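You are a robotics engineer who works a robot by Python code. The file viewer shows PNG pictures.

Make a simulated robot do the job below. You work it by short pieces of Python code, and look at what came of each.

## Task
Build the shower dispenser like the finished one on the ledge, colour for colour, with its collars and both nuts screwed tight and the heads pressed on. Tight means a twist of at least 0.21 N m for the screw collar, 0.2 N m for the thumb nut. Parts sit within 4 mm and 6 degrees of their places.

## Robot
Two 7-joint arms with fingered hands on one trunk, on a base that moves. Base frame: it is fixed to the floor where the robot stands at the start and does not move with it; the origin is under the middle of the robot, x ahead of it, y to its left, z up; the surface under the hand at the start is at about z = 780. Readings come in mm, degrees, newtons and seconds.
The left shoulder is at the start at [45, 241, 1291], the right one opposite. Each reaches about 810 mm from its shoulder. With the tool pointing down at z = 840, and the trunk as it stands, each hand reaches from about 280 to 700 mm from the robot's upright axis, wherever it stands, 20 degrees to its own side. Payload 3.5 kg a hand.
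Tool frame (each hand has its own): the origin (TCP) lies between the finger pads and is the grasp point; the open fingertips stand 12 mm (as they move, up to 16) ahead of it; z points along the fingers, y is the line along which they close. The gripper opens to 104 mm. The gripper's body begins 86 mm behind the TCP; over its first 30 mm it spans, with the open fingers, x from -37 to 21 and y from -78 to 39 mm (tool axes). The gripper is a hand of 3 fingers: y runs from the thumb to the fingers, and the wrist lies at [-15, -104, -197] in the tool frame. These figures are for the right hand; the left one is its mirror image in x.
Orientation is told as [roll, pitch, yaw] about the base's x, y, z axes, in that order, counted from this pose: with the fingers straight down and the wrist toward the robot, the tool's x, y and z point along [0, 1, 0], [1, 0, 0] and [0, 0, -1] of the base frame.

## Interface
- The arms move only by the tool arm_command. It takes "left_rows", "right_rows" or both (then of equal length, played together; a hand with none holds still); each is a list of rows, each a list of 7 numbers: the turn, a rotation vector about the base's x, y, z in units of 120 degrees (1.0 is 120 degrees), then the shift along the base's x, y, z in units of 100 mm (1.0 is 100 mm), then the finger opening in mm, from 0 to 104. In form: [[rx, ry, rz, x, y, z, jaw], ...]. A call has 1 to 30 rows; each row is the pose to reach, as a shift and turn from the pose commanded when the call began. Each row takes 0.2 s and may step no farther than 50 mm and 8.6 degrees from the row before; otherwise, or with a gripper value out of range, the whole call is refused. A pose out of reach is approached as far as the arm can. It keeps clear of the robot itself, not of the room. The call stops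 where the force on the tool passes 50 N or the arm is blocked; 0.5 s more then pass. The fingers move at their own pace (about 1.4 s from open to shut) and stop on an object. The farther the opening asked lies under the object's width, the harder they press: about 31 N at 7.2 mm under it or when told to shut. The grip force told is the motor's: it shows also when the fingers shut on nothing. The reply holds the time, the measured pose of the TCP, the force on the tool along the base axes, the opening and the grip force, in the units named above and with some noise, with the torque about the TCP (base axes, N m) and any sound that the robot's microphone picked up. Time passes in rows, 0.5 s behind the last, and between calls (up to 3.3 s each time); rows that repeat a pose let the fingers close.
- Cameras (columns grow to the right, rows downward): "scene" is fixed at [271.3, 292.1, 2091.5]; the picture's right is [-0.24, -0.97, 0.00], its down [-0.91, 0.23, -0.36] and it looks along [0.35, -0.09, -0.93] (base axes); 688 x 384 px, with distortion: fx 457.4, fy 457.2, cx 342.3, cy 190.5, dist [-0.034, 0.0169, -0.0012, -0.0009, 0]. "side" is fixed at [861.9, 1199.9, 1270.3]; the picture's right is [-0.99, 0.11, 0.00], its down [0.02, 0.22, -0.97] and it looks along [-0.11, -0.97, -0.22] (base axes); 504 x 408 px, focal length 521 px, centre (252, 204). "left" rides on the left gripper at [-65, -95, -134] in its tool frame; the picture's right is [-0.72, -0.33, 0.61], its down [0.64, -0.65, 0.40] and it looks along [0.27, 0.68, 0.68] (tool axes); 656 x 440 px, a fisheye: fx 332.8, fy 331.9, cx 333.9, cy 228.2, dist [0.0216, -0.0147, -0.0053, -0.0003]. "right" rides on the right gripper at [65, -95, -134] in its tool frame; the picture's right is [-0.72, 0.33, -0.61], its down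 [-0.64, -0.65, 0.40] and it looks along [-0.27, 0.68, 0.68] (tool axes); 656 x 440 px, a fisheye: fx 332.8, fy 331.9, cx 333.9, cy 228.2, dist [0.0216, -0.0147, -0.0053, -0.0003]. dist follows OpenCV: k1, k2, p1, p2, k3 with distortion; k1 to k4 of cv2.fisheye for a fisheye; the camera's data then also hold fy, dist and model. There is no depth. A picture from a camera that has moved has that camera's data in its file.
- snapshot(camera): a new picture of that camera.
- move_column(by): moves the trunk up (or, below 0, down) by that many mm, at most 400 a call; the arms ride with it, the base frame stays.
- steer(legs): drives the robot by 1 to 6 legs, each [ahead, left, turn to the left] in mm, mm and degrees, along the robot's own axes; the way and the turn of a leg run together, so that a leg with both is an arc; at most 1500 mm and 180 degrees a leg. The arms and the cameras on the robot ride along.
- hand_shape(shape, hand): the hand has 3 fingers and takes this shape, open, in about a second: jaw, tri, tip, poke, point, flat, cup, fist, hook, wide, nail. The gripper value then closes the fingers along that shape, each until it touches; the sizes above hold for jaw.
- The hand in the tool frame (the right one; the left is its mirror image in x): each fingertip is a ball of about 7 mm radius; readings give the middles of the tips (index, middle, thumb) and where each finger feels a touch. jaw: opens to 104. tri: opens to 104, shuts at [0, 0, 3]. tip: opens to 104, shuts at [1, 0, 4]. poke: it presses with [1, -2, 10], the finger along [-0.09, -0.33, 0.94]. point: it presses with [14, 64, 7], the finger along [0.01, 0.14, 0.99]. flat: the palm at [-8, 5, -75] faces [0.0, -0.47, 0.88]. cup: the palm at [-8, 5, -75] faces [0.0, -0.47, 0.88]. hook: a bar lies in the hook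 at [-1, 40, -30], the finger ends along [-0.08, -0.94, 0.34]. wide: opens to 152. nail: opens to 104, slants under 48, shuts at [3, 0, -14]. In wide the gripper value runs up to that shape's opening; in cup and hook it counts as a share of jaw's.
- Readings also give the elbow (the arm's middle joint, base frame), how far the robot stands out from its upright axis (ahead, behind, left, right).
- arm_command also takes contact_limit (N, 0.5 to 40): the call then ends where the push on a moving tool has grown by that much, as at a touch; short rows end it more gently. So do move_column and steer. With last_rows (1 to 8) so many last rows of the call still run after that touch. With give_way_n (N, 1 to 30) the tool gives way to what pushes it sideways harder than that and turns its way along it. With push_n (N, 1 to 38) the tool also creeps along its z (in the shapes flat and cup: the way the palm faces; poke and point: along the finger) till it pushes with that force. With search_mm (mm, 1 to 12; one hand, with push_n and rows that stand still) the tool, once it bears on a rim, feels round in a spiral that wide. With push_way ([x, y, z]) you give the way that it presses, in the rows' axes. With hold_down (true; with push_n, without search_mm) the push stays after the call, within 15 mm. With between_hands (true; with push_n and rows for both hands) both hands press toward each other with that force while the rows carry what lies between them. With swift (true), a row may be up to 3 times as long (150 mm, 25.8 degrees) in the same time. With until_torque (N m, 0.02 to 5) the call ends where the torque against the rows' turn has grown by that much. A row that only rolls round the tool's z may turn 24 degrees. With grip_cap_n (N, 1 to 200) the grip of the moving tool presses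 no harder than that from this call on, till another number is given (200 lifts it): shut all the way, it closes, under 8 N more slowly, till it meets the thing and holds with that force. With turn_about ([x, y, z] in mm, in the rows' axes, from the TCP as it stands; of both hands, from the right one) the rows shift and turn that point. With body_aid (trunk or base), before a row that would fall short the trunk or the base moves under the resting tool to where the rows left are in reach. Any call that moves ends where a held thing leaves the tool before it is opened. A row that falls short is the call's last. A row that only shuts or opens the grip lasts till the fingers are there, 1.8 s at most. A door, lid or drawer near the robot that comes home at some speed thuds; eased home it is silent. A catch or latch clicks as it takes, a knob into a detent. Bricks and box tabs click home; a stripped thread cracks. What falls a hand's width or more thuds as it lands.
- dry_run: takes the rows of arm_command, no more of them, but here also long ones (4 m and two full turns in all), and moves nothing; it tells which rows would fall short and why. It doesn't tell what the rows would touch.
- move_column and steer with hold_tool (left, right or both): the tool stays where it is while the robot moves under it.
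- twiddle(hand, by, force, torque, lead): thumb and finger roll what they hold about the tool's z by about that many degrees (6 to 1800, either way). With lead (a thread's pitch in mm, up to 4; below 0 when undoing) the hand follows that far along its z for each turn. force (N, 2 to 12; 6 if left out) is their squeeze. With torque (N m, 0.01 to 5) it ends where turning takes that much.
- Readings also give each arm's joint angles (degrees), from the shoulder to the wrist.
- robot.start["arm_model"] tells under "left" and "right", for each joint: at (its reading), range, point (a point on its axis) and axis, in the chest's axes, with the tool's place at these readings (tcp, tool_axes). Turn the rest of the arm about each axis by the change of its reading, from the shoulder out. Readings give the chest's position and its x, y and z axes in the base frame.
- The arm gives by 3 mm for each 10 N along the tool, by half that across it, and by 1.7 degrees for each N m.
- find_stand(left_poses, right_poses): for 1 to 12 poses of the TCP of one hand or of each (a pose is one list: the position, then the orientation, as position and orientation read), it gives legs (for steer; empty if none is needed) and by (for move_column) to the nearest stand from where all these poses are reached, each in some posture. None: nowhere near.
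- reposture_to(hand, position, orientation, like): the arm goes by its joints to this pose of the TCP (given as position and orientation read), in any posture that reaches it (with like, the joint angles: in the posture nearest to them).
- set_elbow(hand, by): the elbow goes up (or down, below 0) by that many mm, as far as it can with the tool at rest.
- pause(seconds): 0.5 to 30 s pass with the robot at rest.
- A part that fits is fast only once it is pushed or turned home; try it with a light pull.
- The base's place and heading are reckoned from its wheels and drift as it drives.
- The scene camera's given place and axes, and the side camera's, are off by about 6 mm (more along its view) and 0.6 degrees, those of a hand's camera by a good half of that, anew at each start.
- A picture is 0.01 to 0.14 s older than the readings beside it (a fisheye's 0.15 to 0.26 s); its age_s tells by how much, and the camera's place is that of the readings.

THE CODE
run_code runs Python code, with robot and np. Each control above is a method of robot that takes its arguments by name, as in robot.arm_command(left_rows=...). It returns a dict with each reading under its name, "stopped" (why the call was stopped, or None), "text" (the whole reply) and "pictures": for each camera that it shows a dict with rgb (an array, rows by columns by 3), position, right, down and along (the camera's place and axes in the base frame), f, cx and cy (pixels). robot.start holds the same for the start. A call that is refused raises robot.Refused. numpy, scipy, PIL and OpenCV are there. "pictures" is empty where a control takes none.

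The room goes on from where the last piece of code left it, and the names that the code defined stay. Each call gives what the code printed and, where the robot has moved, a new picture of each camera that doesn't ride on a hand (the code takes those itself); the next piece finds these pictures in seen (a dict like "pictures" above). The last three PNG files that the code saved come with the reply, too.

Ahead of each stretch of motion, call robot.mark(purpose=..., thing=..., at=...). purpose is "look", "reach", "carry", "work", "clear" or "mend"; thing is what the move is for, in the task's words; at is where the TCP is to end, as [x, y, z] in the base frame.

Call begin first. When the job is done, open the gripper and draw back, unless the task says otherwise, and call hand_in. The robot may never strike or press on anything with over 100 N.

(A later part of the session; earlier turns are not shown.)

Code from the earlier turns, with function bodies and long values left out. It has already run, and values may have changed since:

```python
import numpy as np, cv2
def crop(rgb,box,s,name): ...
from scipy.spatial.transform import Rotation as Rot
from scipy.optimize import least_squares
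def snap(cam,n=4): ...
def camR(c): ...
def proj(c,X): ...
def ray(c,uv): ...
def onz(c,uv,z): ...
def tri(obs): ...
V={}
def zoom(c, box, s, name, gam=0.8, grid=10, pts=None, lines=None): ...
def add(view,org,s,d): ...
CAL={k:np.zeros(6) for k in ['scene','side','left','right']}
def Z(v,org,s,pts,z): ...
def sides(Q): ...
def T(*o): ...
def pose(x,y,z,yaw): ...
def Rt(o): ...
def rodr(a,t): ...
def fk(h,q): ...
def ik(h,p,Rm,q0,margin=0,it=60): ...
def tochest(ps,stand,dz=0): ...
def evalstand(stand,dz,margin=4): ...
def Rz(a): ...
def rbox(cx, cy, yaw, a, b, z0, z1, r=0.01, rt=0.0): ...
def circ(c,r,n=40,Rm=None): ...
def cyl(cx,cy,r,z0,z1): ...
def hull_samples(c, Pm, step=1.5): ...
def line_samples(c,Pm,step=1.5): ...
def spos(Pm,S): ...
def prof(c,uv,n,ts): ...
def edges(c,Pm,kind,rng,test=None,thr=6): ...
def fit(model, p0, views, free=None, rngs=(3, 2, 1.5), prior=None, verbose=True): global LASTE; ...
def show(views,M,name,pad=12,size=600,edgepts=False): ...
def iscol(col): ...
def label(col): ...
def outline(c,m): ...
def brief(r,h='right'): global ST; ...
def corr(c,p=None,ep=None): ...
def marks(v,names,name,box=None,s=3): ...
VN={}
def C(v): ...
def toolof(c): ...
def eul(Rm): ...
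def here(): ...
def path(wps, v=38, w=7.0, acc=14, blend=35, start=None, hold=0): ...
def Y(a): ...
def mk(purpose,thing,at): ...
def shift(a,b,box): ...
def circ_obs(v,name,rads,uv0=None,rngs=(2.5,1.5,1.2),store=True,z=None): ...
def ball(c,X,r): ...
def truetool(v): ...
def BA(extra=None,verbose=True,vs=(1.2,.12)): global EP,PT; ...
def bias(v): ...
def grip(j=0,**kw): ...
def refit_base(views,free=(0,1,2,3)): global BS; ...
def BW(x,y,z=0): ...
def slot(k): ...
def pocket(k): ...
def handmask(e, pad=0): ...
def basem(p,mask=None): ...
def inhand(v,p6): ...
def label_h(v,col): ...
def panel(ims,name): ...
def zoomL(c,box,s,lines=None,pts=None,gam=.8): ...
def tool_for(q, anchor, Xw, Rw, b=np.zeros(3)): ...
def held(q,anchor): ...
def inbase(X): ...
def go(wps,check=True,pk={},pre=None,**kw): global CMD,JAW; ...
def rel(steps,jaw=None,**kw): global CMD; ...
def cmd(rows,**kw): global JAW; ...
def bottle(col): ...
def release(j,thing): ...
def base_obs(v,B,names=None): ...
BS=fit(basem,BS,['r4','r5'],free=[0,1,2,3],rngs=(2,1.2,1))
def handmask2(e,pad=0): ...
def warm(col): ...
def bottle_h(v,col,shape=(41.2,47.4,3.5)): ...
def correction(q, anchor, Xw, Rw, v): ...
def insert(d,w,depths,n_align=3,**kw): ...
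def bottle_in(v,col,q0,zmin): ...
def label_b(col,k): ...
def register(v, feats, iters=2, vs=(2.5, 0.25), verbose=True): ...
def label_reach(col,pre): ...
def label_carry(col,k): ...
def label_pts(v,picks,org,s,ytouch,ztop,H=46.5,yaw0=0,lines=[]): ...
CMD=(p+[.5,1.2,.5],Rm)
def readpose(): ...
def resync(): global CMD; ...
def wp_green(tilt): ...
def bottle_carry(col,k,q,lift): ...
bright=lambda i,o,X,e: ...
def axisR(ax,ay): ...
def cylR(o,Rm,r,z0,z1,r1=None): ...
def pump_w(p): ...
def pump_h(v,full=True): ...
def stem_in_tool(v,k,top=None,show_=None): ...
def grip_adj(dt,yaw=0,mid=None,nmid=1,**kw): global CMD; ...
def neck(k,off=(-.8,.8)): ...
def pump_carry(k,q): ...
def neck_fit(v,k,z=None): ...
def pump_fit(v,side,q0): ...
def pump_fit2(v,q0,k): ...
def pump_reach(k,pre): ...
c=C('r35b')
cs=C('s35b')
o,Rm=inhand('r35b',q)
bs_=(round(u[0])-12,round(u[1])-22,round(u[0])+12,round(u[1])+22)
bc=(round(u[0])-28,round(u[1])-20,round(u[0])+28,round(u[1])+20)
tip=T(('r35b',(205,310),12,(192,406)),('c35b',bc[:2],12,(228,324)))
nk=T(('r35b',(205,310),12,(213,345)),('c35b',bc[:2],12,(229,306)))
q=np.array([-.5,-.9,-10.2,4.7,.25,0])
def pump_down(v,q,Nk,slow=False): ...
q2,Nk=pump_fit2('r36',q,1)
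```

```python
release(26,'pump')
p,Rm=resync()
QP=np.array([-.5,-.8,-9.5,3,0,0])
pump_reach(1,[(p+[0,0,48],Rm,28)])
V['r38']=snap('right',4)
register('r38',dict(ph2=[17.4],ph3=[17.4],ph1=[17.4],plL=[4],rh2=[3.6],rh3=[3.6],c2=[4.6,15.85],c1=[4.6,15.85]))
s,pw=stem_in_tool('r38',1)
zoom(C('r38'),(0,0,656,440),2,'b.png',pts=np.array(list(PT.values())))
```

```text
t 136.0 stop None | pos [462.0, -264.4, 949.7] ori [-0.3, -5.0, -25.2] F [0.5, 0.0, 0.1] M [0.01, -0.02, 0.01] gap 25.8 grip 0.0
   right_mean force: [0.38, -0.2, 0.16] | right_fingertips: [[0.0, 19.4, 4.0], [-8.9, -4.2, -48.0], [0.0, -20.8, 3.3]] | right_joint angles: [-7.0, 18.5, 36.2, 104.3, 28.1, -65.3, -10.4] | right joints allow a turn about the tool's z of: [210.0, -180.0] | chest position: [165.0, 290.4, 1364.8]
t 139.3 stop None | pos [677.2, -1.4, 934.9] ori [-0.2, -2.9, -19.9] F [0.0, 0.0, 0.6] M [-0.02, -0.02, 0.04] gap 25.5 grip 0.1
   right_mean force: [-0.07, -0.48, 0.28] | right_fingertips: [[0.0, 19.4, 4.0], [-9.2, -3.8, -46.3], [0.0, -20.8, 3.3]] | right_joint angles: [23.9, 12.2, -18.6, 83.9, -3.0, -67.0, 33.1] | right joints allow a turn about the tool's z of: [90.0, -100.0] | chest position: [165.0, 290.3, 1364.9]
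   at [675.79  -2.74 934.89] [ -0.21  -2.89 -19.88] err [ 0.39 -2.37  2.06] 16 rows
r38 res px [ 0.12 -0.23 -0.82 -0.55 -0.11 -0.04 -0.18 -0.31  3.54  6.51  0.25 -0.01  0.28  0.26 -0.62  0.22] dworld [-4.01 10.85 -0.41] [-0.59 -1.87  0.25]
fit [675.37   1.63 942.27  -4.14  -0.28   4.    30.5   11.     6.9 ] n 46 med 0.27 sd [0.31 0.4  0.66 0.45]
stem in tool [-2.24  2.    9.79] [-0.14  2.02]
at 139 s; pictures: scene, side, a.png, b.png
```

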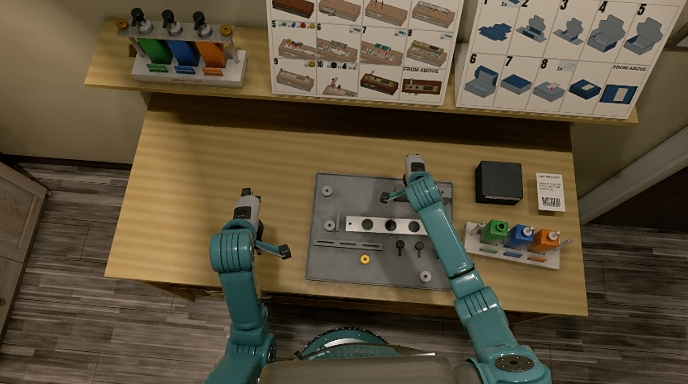

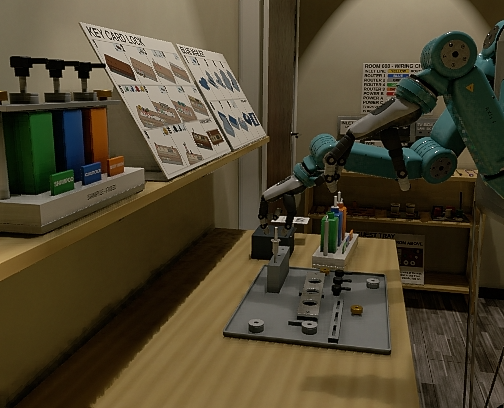

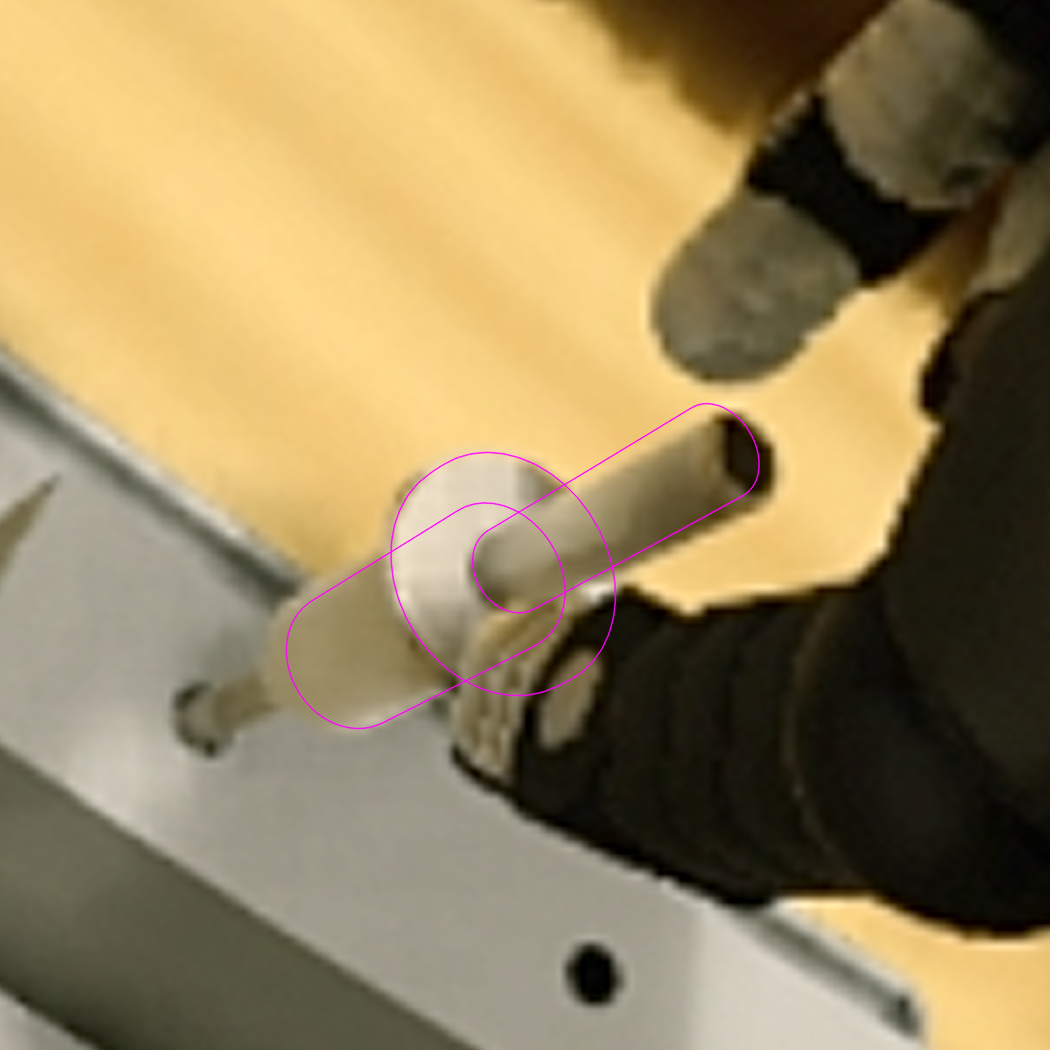

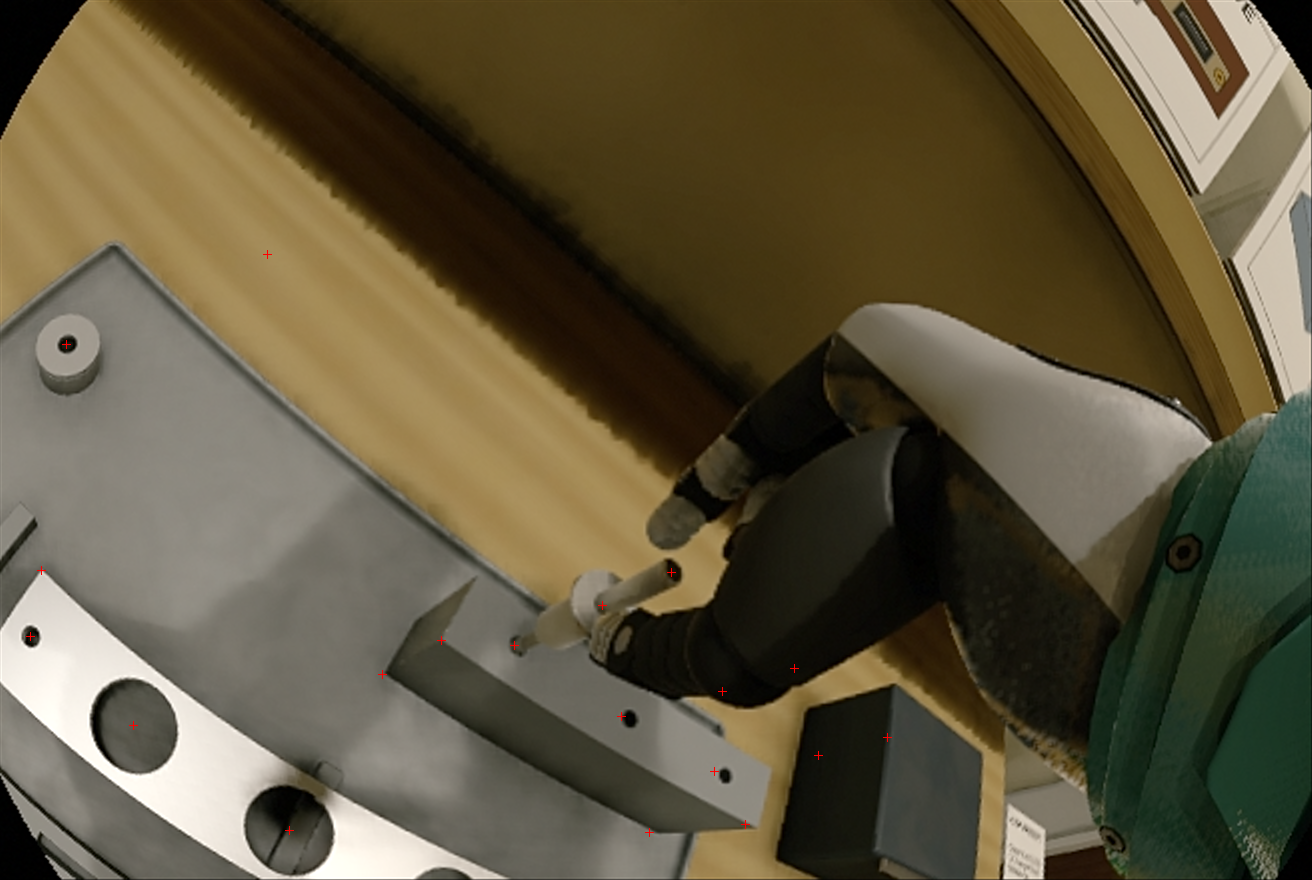

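```python
def register(v,feats,iters=3,vs=(2.0,.2),verbose=True,reset=True):
    if reset or v not in VN: VN[v]=np.zeros(6) if V[v]['name']=='right' else VN['l10'].copy()
    for it in range(iters):
        O=[];N=[]
        for n,rd in feats.items():
            c=C(v); z=PT[n][2]; uv=proj(c,circ(PT[n],max(rd)))
            if uv.min()<4 or uv[:,0].max()>651 or uv[:,1].max()>435 or (V[v]['name']=='right' and handmask2(uv,2).any()): continue
            m=lambda p:[(circ([p[0],p[1],z],r),'line',None) for r in p[2:]]
            try: p=fit(m,[*PT[n][:2],*rd],[c],rngs=(3,2,1.2) if it==0 else (2,1.2),verbose=False,prior=lambda q:(q[2:]-np.array(rd))*3)
            except Exception: continue
            if sum(len(e[2][0]) for e in LASTE)<8: continue
            O.append(proj(c,[p[0],p[1],z])[0]); N.append(n)
        O=np.array(O); X=np.array([PT[n] for n in N])
        f=lambda x:np.r_[((proj(corr(V[v],CAL[V[v]['name']]+x),X)-O)/.3).ravel(),x/np.repeat(vs,3)]
        s=least_squares(f,VN[v],loss='cauchy',f_scale=2); VN[v]=s.x
    if verbose: print(v,N,'res px',np.round(s.fun[:-6]*.3,2),'dworld',C(v)['position']-corr(V[v])['position'],VN[v][3:])
    return dict(zip(N,O))
register('r38',dict(ph2=[17.4],ph1=[17.4],plL=[4],rh1=[3.6],rh2=[3.6],rh3=[3.6],c1=[4.6,15.85]))
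s,pw=stem_in_tool('r38',1)
```

```text
r38 ['ph1', 'plL', 'rh1', 'rh3', 'c1'] res px [-0.1   0.24  0.05 -0.13 -0.25  0.29  0.12 -0.47  0.17 -0.08] dworld [ 1.2   2.98 -1.73] [-0.05  0.04 -0.01]
fit [675.94   0.17 942.27  -0.28   1.1    4.    30.5   11.     6.9 ] n 45 med 0.25 sd [0.36 0.24 0.37 0.53]
stem in tool [-0.75 -1.45  3.78] [0.42 0.56]
at 139 s; pictures: a.png
```

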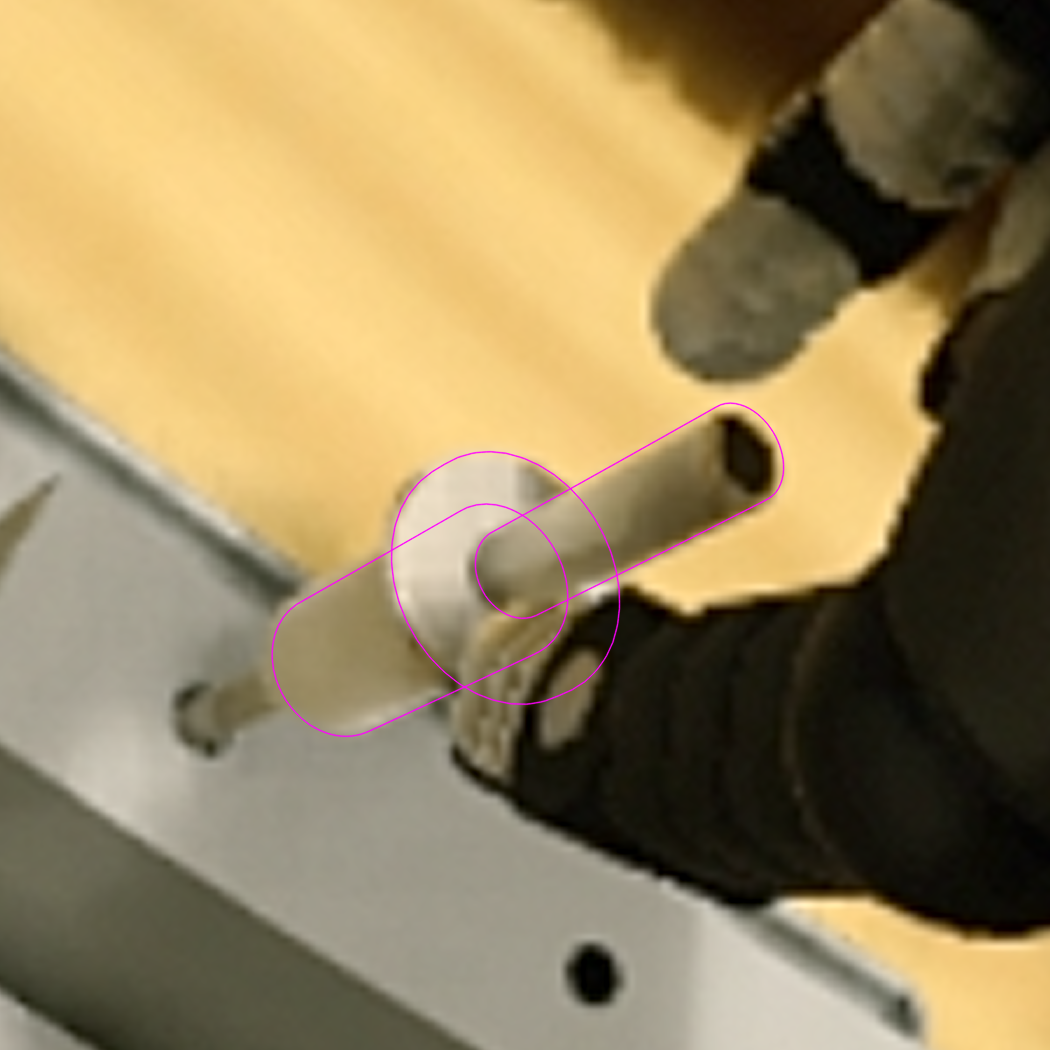

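```python
r=grip_adj([s[0]-.3,s[1]+1.2,0],mid=20,nmid=1,grip_cap_n=7.5)
t=r['right_touch']; print(t)
ok=t[0] is not None and t[2] is not None and r['right_finger_gap']>3 and abs(t[0][0]-r['right_fingertips'][0][0])<2.5
if ok:
    QH=np.array([(t[0][0]+t[2][0])/2,(t[0][1]+t[2][1])/2+.8,-9.5,4,0,0])
    pump_carry(0,QH)
    V['r39']=snap('right',4); V['s39']=snap('side',6)
    q=pump_fit('r39','s39',QH)
    B=fit(basem,BS,['r39'],free=[0,1,2,3],rngs=(3,2,1.2,1)); Nk=neck_fit('r39',0,B[3]+112)
    o,Rm=inhand('r39',q); print('tip vs neck',o+Rm@[0,0,156]-Nk,'flange vs neck',o+Rm@[0,0,32.5]-Nk,eul(Rm))
```

```text
t 141.2 stop None | pos [675.1, -1.0, 935.7] ori [-0.2, -2.9, -19.9] F [0.5, -0.9, 0.6] M [0.02, -0.01, -0.01] gap 6.2 grip 7.4
   right_fingertips: [[1.8, 6.2, 4.3], [-8.4, -3.5, -51.1], [-0.2, -10.7, 2.1]] | right_touch: [[2.6, 2.9, 3.1], -, [1.7, -4.8, 4.0]] | right_joint angles: [23.7, 12.3, -18.5, 84.2, -2.9, -67.1, 33.1] | right joints allow a turn about the tool's z of: [90.0, -100.0] | chest position: [165.0, 290.4, 1364.9]
[[2.6, 2.9, 3.1], None, [1.7, -4.8, 4.0]]
t 145.8 stop None | pos [489.4, -203.5, 1083.9] ori [0.0, -3.9, -24.6] F [0.1, -1.0, -0.4] M [-0.03, 0.03, -0.02] gap 6.3 grip 7.5
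   right_mean force: [-0.08, -0.1, 0.31] | right_fingertips: [[1.8, 6.2, 4.3], [-8.5, -2.8, -58.9], [0.4, -9.3, 2.1]] | right_touch: [[3.4, 3.1, 3.1], -, [1.7, -5.5, 2.9]] | right_joint angles: [-1.6, 31.7, 27.2, 125.1, 28.8, -89.9, 13.3] | right joints allow a turn about the tool's z of: [230.0, -210.0] | chest position: [165.1, 290.4, 1364.5]
   at [ 488.96 -204.27 1083.85] [  0.14  -4.08 -24.63] err [ 0.46 -0.06  0.22] 22 rows
fit [ 2.98  0.17 -8.94  3.63  0.47] n 156 med 0.38 sd [0.15 0.22 0.27 0.13 0.1 ]
fit [ 460.03 -265.41  -25.12  814.91   68.16   44.19   50.19  -42.04    6.07   47.09  -10.92   90.34  270.59  119.12] n 406 med 0.14 sd [0.07 0.06 0.04 0.31]
tip vs neck [1.92 3.16 9.89] flange vs neck [  0.47   2.37 133.38] [  0.61  -0.46 -24.61]
at 146 s; pictures: scene, side, a.png
```

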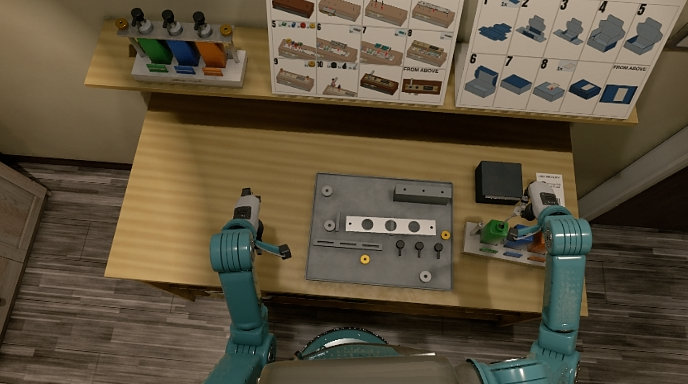

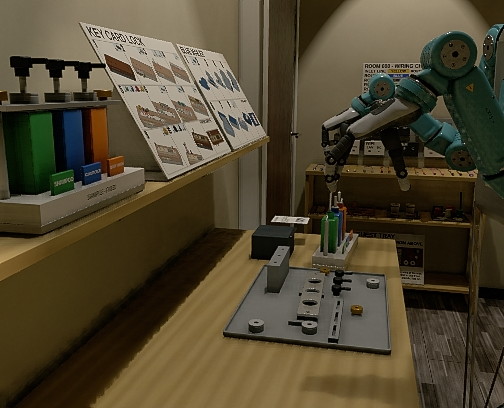

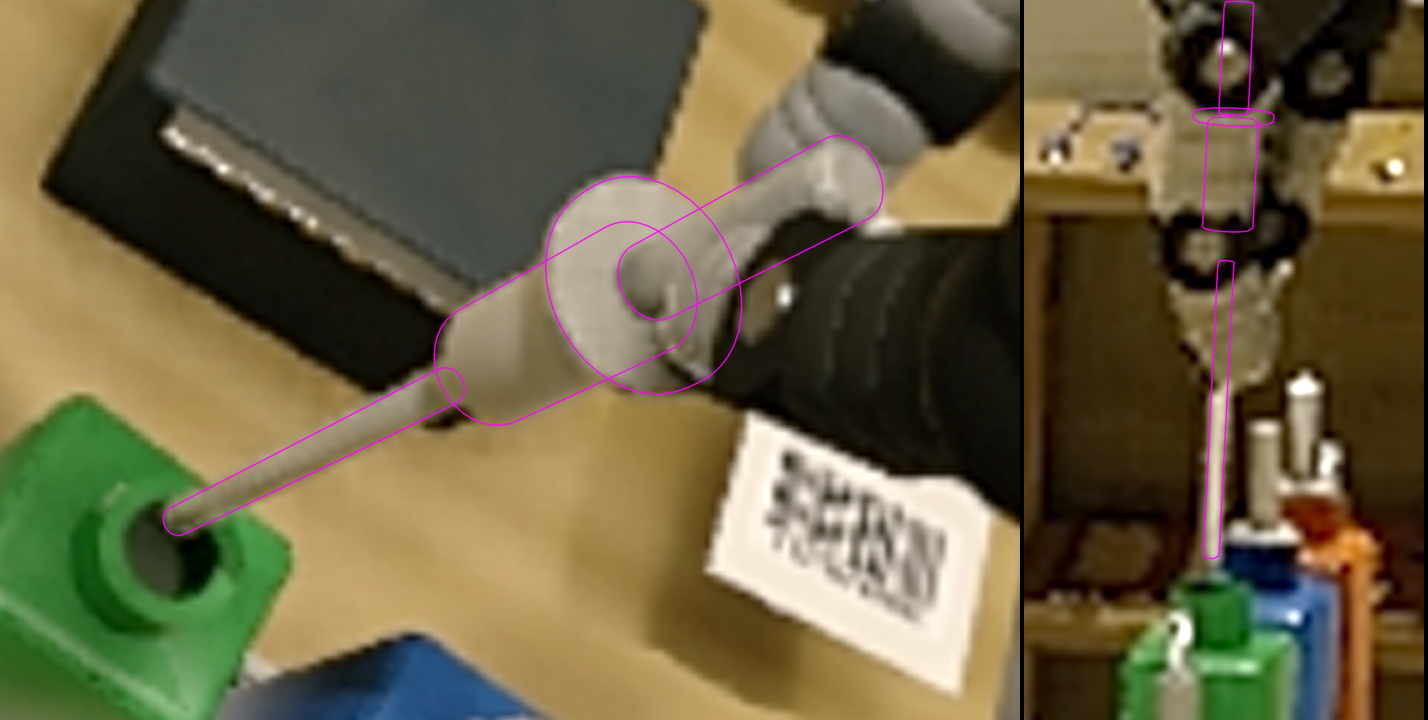

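```python
r=pump_down('r39',q,Nk)
V['r40']=snap('right',4); q2,Nk=pump_fit2('r40',q,0)
o,Rm=inhand('r40',q2); e=o+Rm@[0,0,50]-Nk; h=(o+Rm@[0,0,32.5]-Nk)[2]; print(e,h)
if np.hypot(*e[:2])<2.5:
    r=rel([[-e[0],-e[1],-z] for z in (5,10,15,20,25,30,35,h-6,h-3,h-1,h+.5,h+2)],contact_limit=2)
    V['r41']=snap('right',4); zoom(C('r41'),(190,220,430,440),5,'b.png')
```

```text
[ -0.2   -2.22 -87.35] [-0.36  0.67 -0.  ]
t 148.3 stop None | pos [489.1, -204.1, 996.9] ori [-0.4, -3.6, -24.6] F [0.6, 0.9, -0.1] M [-0.01, -0.02, 0.02] gap 6.2 grip 7.9
   right_mean force: [-0.07, -0.11, -0.21] | right_fingertips: [[1.8, 6.2, 4.3], [-8.5, -2.8, -58.9], [0.4, -9.3, 2.1]] | right_touch: [[1.7, 3.3, 2.2], -, [1.4, -4.9, 3.0]] | right_joint angles: [-8.0, 25.6, 23.8, 116.6, 22.9, -74.2, 9.5] | right joints allow a turn about the tool's z of: [220.0, -200.0] | chest position: [165.1, 290.4, 1364.5]
   at [ 489.63 -205.15  996.41] [ -0.48  -3.67 -24.61]
fit [ 2.52  0.09 -8.98  3.64  0.68] n 101 med 0.21 sd [0.13 0.17 0.2  0.2  0.19]
fit [ 461.68 -264.84  -25.12  815.26   68.16   44.19   50.19  -42.04    6.07   47.09  -10.92   90.34  270.59  119.12] n 500 med 0.14 sd [0.06 0.05 0.03 0.2 ]
cone vs neck [-0.74  0.44 12.1 ] flange [-0.81  0.34 45.6 ]
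[-0.77  0.39 28.1 ] 45.59612872522973
t 150.9 stop None | pos [490.1, -205.6, 951.4] ori [-0.6, -3.6, -24.6] F [0.8, -0.5, 2.2] M [-0.01, -0.01, 0.01] gap 6.3 grip 7.5
   right_fingertips: [[1.8, 6.2, 4.3], [-8.5, -2.8, -58.9], [0.4, -9.3, 2.1]] | right_touch: [[2.1, 3.0, 2.8], -, [2.5, -5.4, 2.7]] | right_joint angles: [-9.2, 23.0, 21.7, 110.0, 20.8, -65.4, 7.6] | right joints allow a turn about the tool's z of: [210.0, -200.0] | chest position: [165.0, 290.5, 1364.5]
   at [ 488.67 -205.81  950.39] [ -0.51  -3.64 -24.53]
at 151 s; pictures: scene, side, a.png, b.png
```

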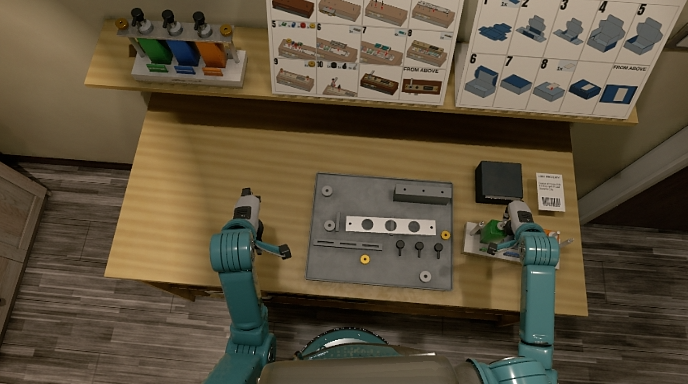

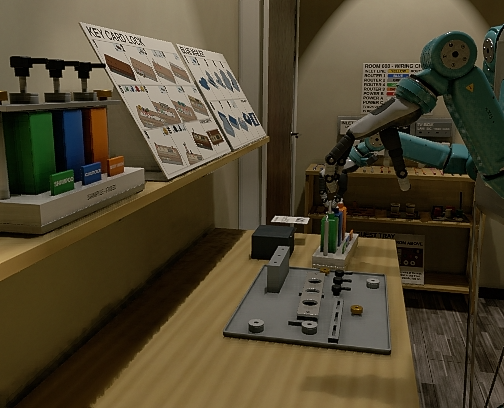

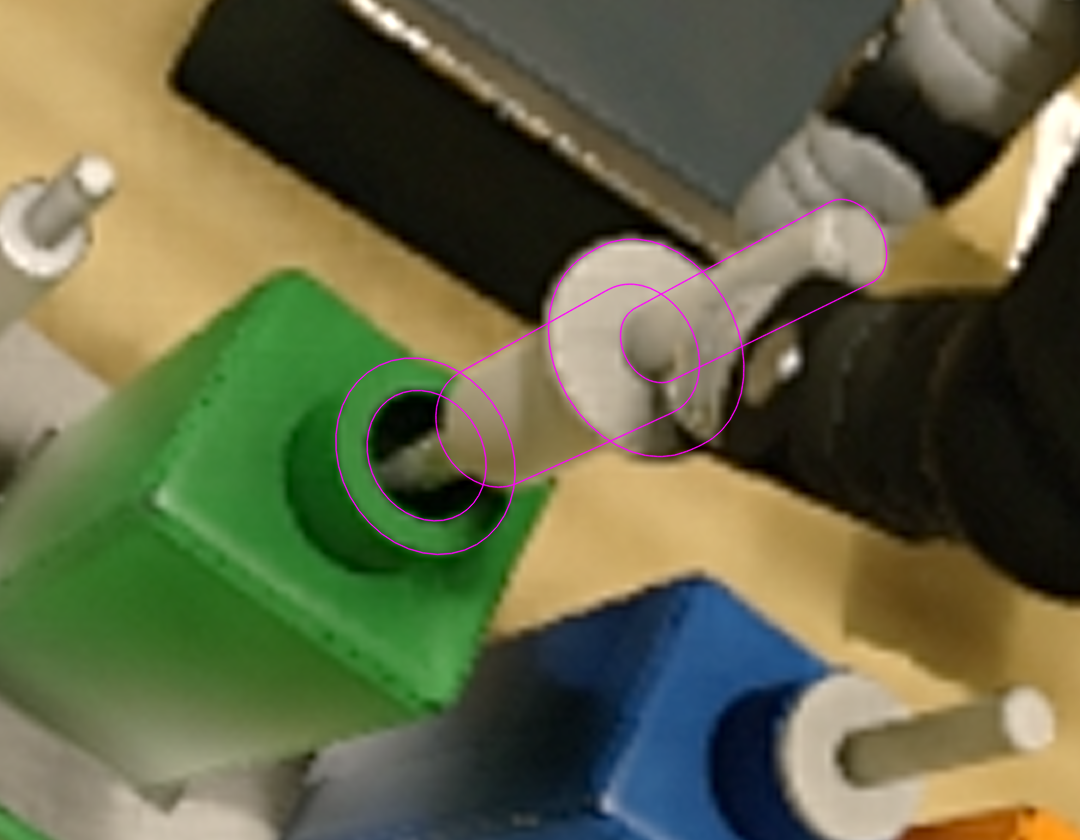

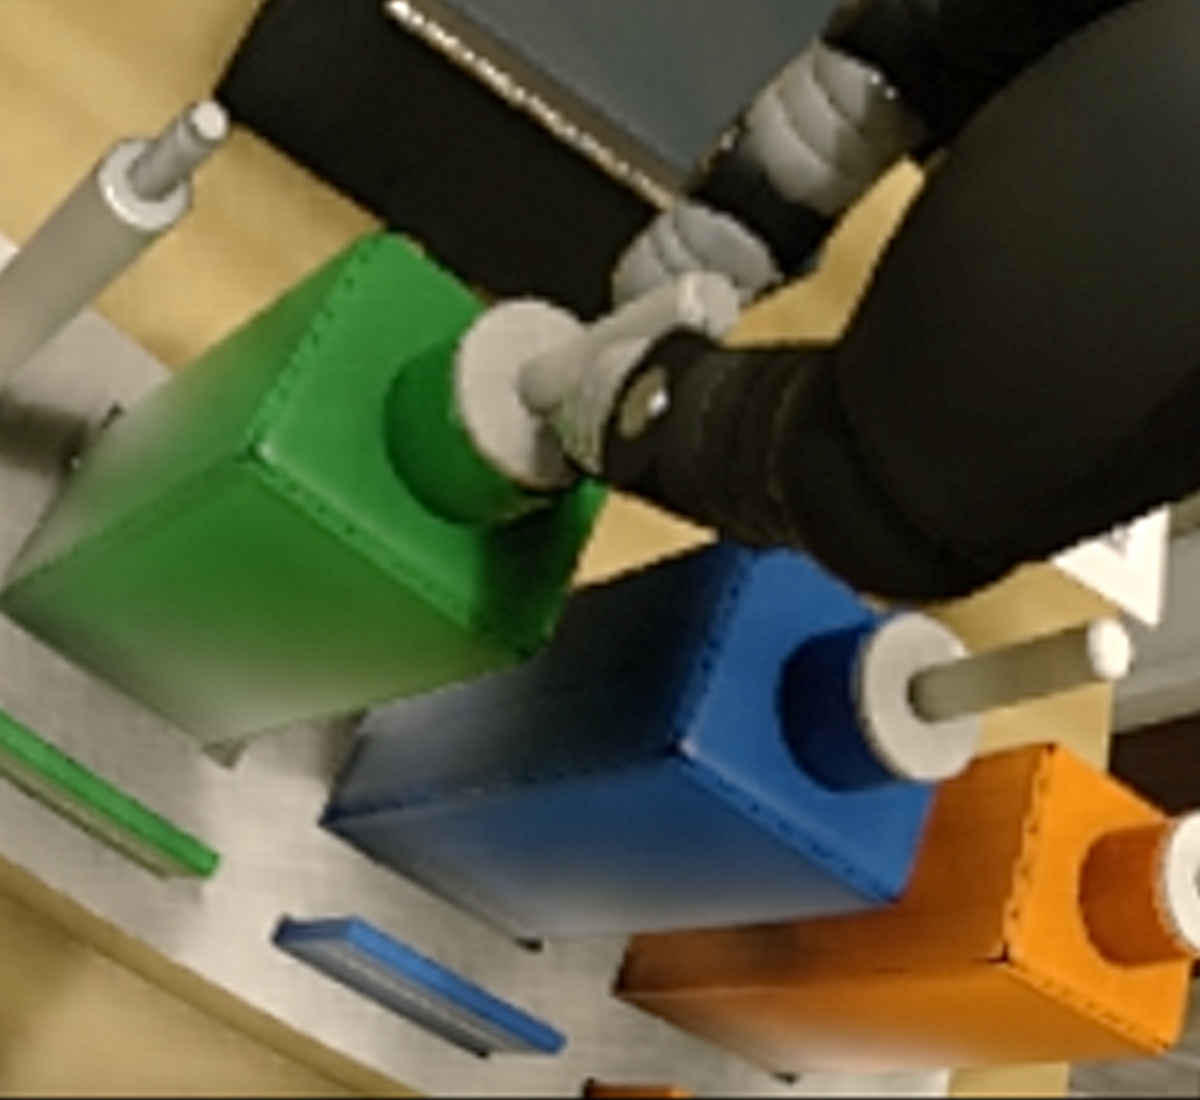

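```python
def collar_w(p):
    x,y,zt,r,rh,h=p
    return [(circ([x,y,zt],r),'line',None),(circ([x,y,zt],rh),'line',None),(cyl(x,y,r,zt-h,zt),'hull',lambda i,o,X,e:X[:,2]<zt-3)]
CW={}
for n,vs in [('c1',['r19','r11','r16','r38','r23','l10']),('c2',['r19','r11','r23','l10']),('c3',['left0','c26','s26'])]:
    CW[n]=fit(collar_w,[*PT[n],15.85,4.6,15],vs,rngs=(2,1.5,1.2)); print(n,PT[n])
show(['r19','r11','r23','l10'],collar_w(CW['c2']),'a.png',size=450)
p,Rm=resync(); c3=CW['c3']
wps=[(p+[0,0,42],Rm,28),(np.array([452,-70,975.]),Y(5),40),(np.r_[c3[:2]+[2,-3],860],Y(40),46),(np.r_[c3[:2],815],Y(40),46)]
rows=path(wps,v=40,w=7,acc=12,blend=[15,50,25],start=CMD); print(len(rows),robot.dry_run(right_rows=rows)['text'])
```

```text
fit [745.89 214.51 800.23  15.87   4.35  15.77] n 633 med 0.21 sd [0.09 0.04 0.08 0.04 0.08 0.09]
c1 [745.4  214.65 800.56]
fit [638.91 232.01 799.85  15.93   4.64  15.57] n 469 med 0.2 sd [0.04 0.04 0.06 0.03 0.06 0.16]
c2 [638.37 232.4  800.56]
fit [428.12   4.44 800.16  15.79   4.49  15.39] n 170 med 0.1 sd [0.1  0.1  0.3  0.07 0.12 0.42]
c3 [428.19   4.63 800.56]
15 every row is in reach
right fingertips at the last pose, as now bent (base frame): [[433.0, 11.0, 810.0], [433.0, -4.0, 873.0], [421.0, -1.0, 812.0]]
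at 151 s; pictures: scene, side, a.png
```

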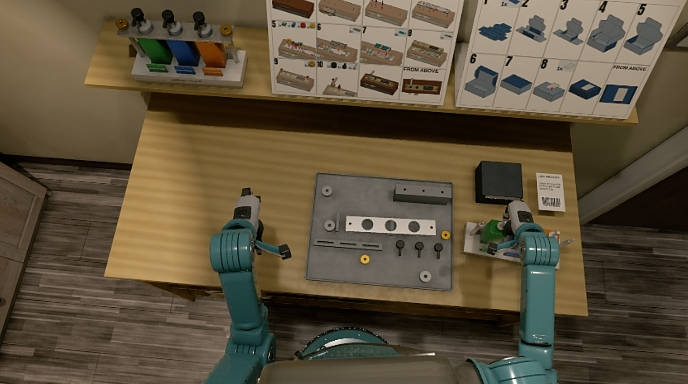

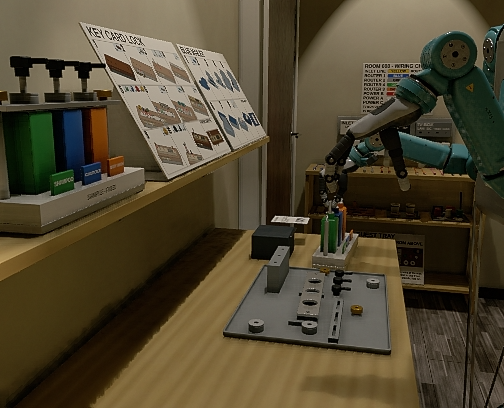

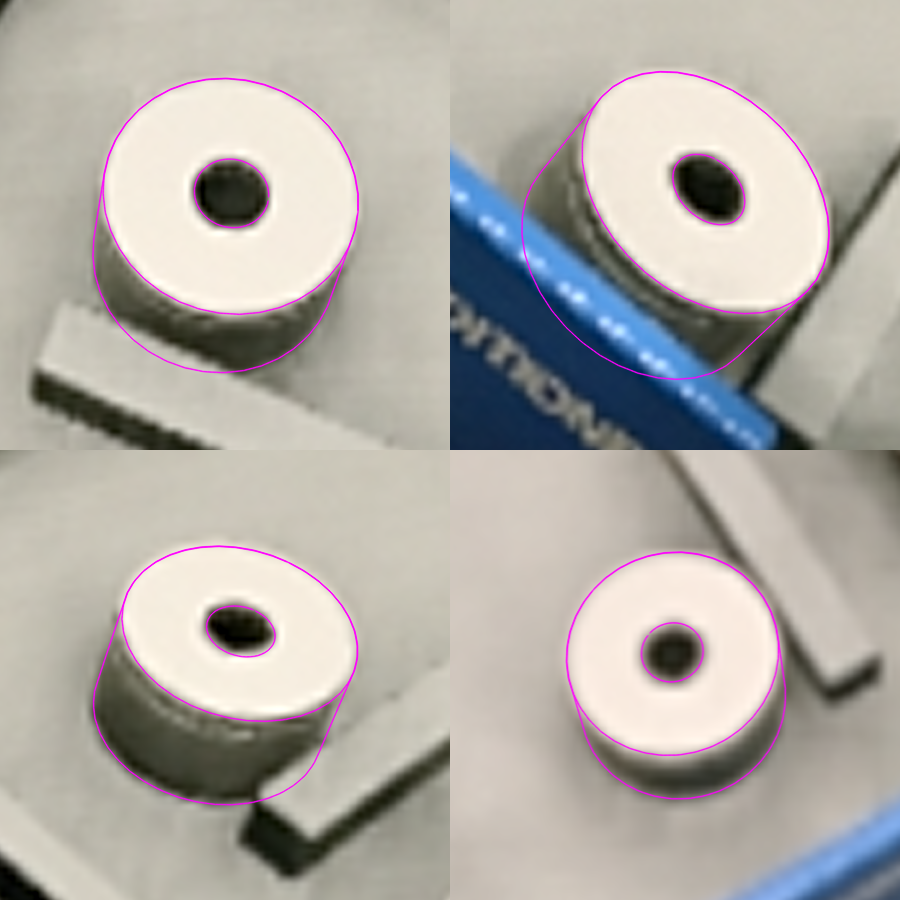

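```python
release(26,'pump')
mk('reach','screw collar',np.r_[c3[:2],798])
go(wps,pk=dict(v=40,w=7,acc=12,blend=[15,50,25],hold=2))
V['r42']=snap('right',4); c=C('r42')
def collar_h(v,mask=None):
    mask=mask or (lambda e:handmask2(e,1))
    t=lambda i,o_,X,e:~mask(e)
    def m(q):
        o,Rm=inhand(v,np.r_[q[:5],0]); zz=lambda X:(X-o)@Rm[:,2]
        return [(circ(o,15.9,Rm=Rm),'line',t),(circ(o,4.6,Rm=Rm),'line',t),(cylR(o,Rm,15.8,0,15.3),'hull',lambda i,o_,X,e:t(i,o_,X,e)&(zz(X)>3))]
    return m
p,Rm=truetool('r42'); q0=np.r_[(np.r_[c3[:2],800.3]-p)@Rm,0,0]; print(q0)
q=fit(collar_h('r42'),q0,['r42'],free=[0,1,2],rngs=(5,3,2,1.2))
zoom(c,(0,0,656,440),2,'a.png',lines=[outline(c,m) for m in collar_h('r42')(q)],pts=np.array(list(PT.values())))
```

```text
t 152.6 stop None | pos [489.3, -204.9, 948.9] ori [-0.5, -3.6, -24.6] F [-0.5, 0.7, -0.7] M [0.02, -0.02, 0.02] gap 25.5 grip 0.0
   right_mean force: [0.22, 0.07, 0.62] | right_fingertips: [[1.7, 19.9, 4.0], [-9.6, -3.7, -48.0], [0.6, -19.8, 3.7]] | right_joint angles: [-9.3, 22.9, 21.7, 109.8, 20.7, -65.3, 7.6] | right joints allow a turn about the tool's z of: [210.0, -200.0] | chest position: [165.1, 290.4, 1364.5]
t 156.1 stop None | pos [428.5, 5.1, 812.9] ori [-0.2, 0.2, 39.7] F [0.5, 0.3, -0.9] M [0.03, -0.02, -0.03] gap 43.6 grip 0.0
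   right_mean force: [-0.38, -0.2, 0.21] | right_fingertips: [[0.6, 29.5, 3.8], [-9.9, -4.3, -47.4], [-0.3, -29.3, 2.9]] | right_joint angles: [-15.1, 29.6, -9.1, 98.6, 51.8, -47.3, -46.4] | right joints allow a turn about the tool's z of: [40.0, -230.0] | chest position: [165.1, 290.4, 1364.4]
   at [427.96   4.25 813.69] [-0.28  0.32 39.68] err [-0.16 -0.18 -1.31] 17 rows
[ 0.1   0.31 13.39  0.    0.  ]
fit [ 0.81  0.36 11.5   0.    0.  ] n 129 med 0.35 sd [0.19 0.37 0.53]
at 156 s; pictures: scene, side, a.png
```

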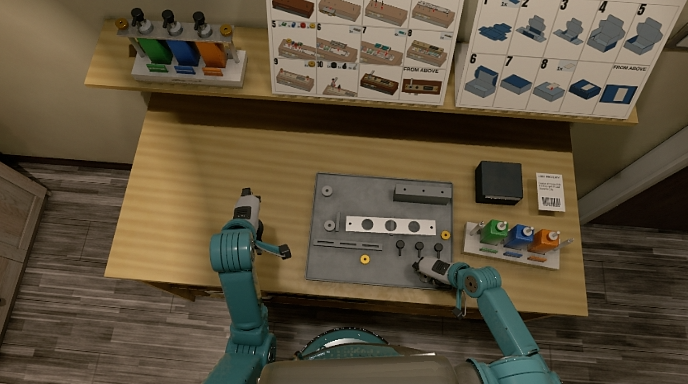

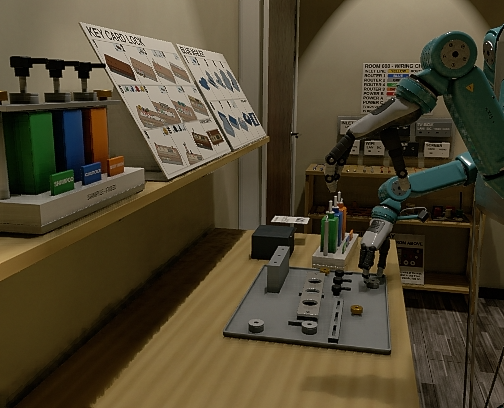

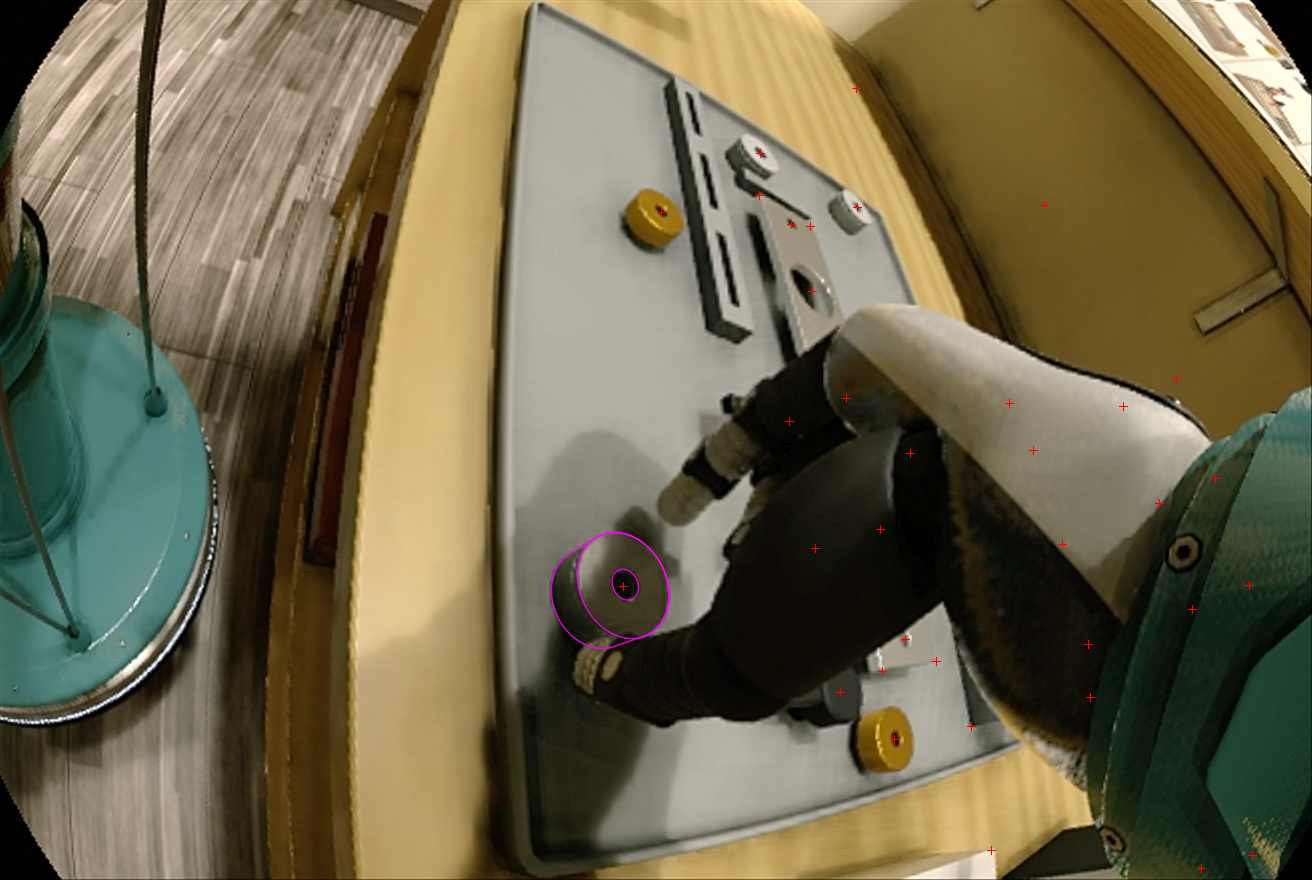

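```python
register('r42',dict(n1=[3.4,13],n2=[3.4,13],c1=[4.6,15.85],c2=[4.6,15.85],c3=[4.6,15.9]))
p,Rm=truetool('r42'); q0=np.r_[(np.r_[c3[:2],800.3]-p)@Rm,0,0]; print(p,q0)
zoom(C('r42'),(260,250,360,350),9,'a.png',gam=.5,lines=[outline(C('r42'),m) for m in collar_h('r42')(q0)])
```

```text
r42 ['n1', 'n2', 'c1', 'c2'] res px [-0.02  0.   -0.05  0.02 -0.03 -0.21  0.13  0.16] dworld [-0.06 -0.48 -0.85] [-0.06 -0.06 -0.09]
[428.05   3.9  812.98] [ 0.42  0.44 12.68  0.    0.  ]
at 156 s; pictures: a.png
```

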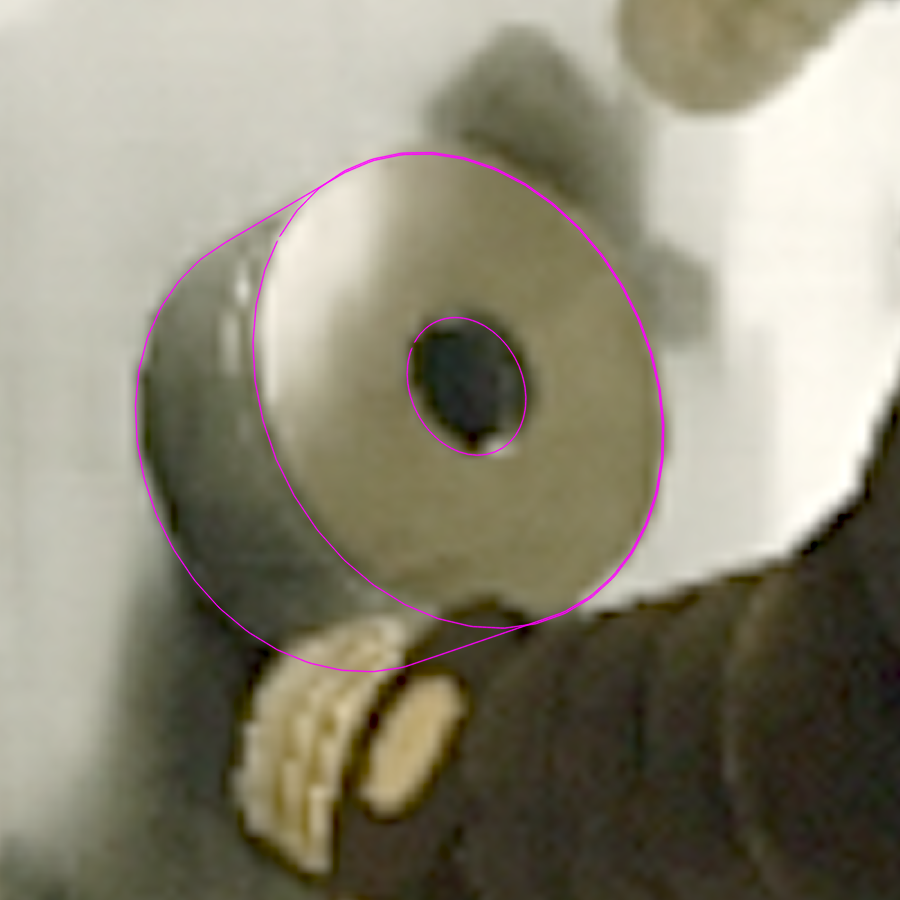

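```python
def down_and_grip(q,ztop,jaw,cap,xc=.5,yc=-1.0):
    Rm=CMD[1]; d=Rm@np.array([q[0]-xc,q[1]-yc,q[2]-ztop]); n=max(2,int(np.ceil(abs(d[2])/4.5)))
    r=rel([np.r_[d[:2]*min(1,(i+1)/2),d[2]*(i+1)/n] for i in range(n)],jaw=jaw,contact_limit=4)
    if r['stopped'] is None: r=grip(0,grip_cap_n=cap)
    return r
r=down_and_grip([.5,.4,12.3],-3,42,10)
V['r43']=snap('right',4); c=C('r43')
qc=fit(collar_h('r43'),[.5,-1,-3,0,0],['r43'],rngs=(4,3,2,1.2),prior=lambda q:[(q[2]+3.2)*1,q[3]*.2,q[4]*.2])
zoom(c,(260,240,370,350),9,'a.png',gam=.5,lines=[outline(c,m) for m in collar_h('r43')(qc)])
```

```text
t 157.3 stop None | pos [429.8, 4.9, 798.5] ori [-0.2, 0.2, 39.8] F [0.0, 0.2, 0.4] M [-0.02, -0.03, -0.01] gap 41.3 grip 0.0
   right_fingertips: [[1.0, 27.6, 3.6], [-9.9, -4.3, -47.4], [-0.2, -29.4, 2.8]] | right_joint angles: [-13.8, 28.7, -10.3, 94.8, 52.7, -45.4, -48.8] | right joints allow a turn about the tool's z of: [40.0, -220.0] | chest position: [165.2, 290.4, 1364.4]
   at [430.08   3.99 797.96] [-0.21  0.35 39.81]
t 158.4 stop None | pos [429.6, 4.8, 798.4] ori [-0.2, 0.2, 39.7] F [-0.7, -0.5, -0.5] M [0.01, -0.02, 0.0] gap 28.3 grip 10.2
   right_mean force: [0.09, 0.07, -0.06] | right_fingertips: [[0.1, 20.3, 4.1], [-8.1, -2.6, -49.5], [-0.3, -21.8, 3.3]] | right_touch: [[1.0, 14.4, 3.3], -, [-0.2, -16.5, 2.9]] | right_joint angles: [-13.8, 28.7, -10.3, 94.8, 52.7, -45.4, -48.7] | right joints allow a turn about the tool's z of: [40.0, -220.0] | chest position: [165.1, 290.4, 1364.4]
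fit [ 2.09 -1.45 -4.79  1.43  0.11] n 131 med 0.27 sd [0.17 0.31 0.41 0.41 0.35]
at 158 s; pictures: scene, side, a.png
```

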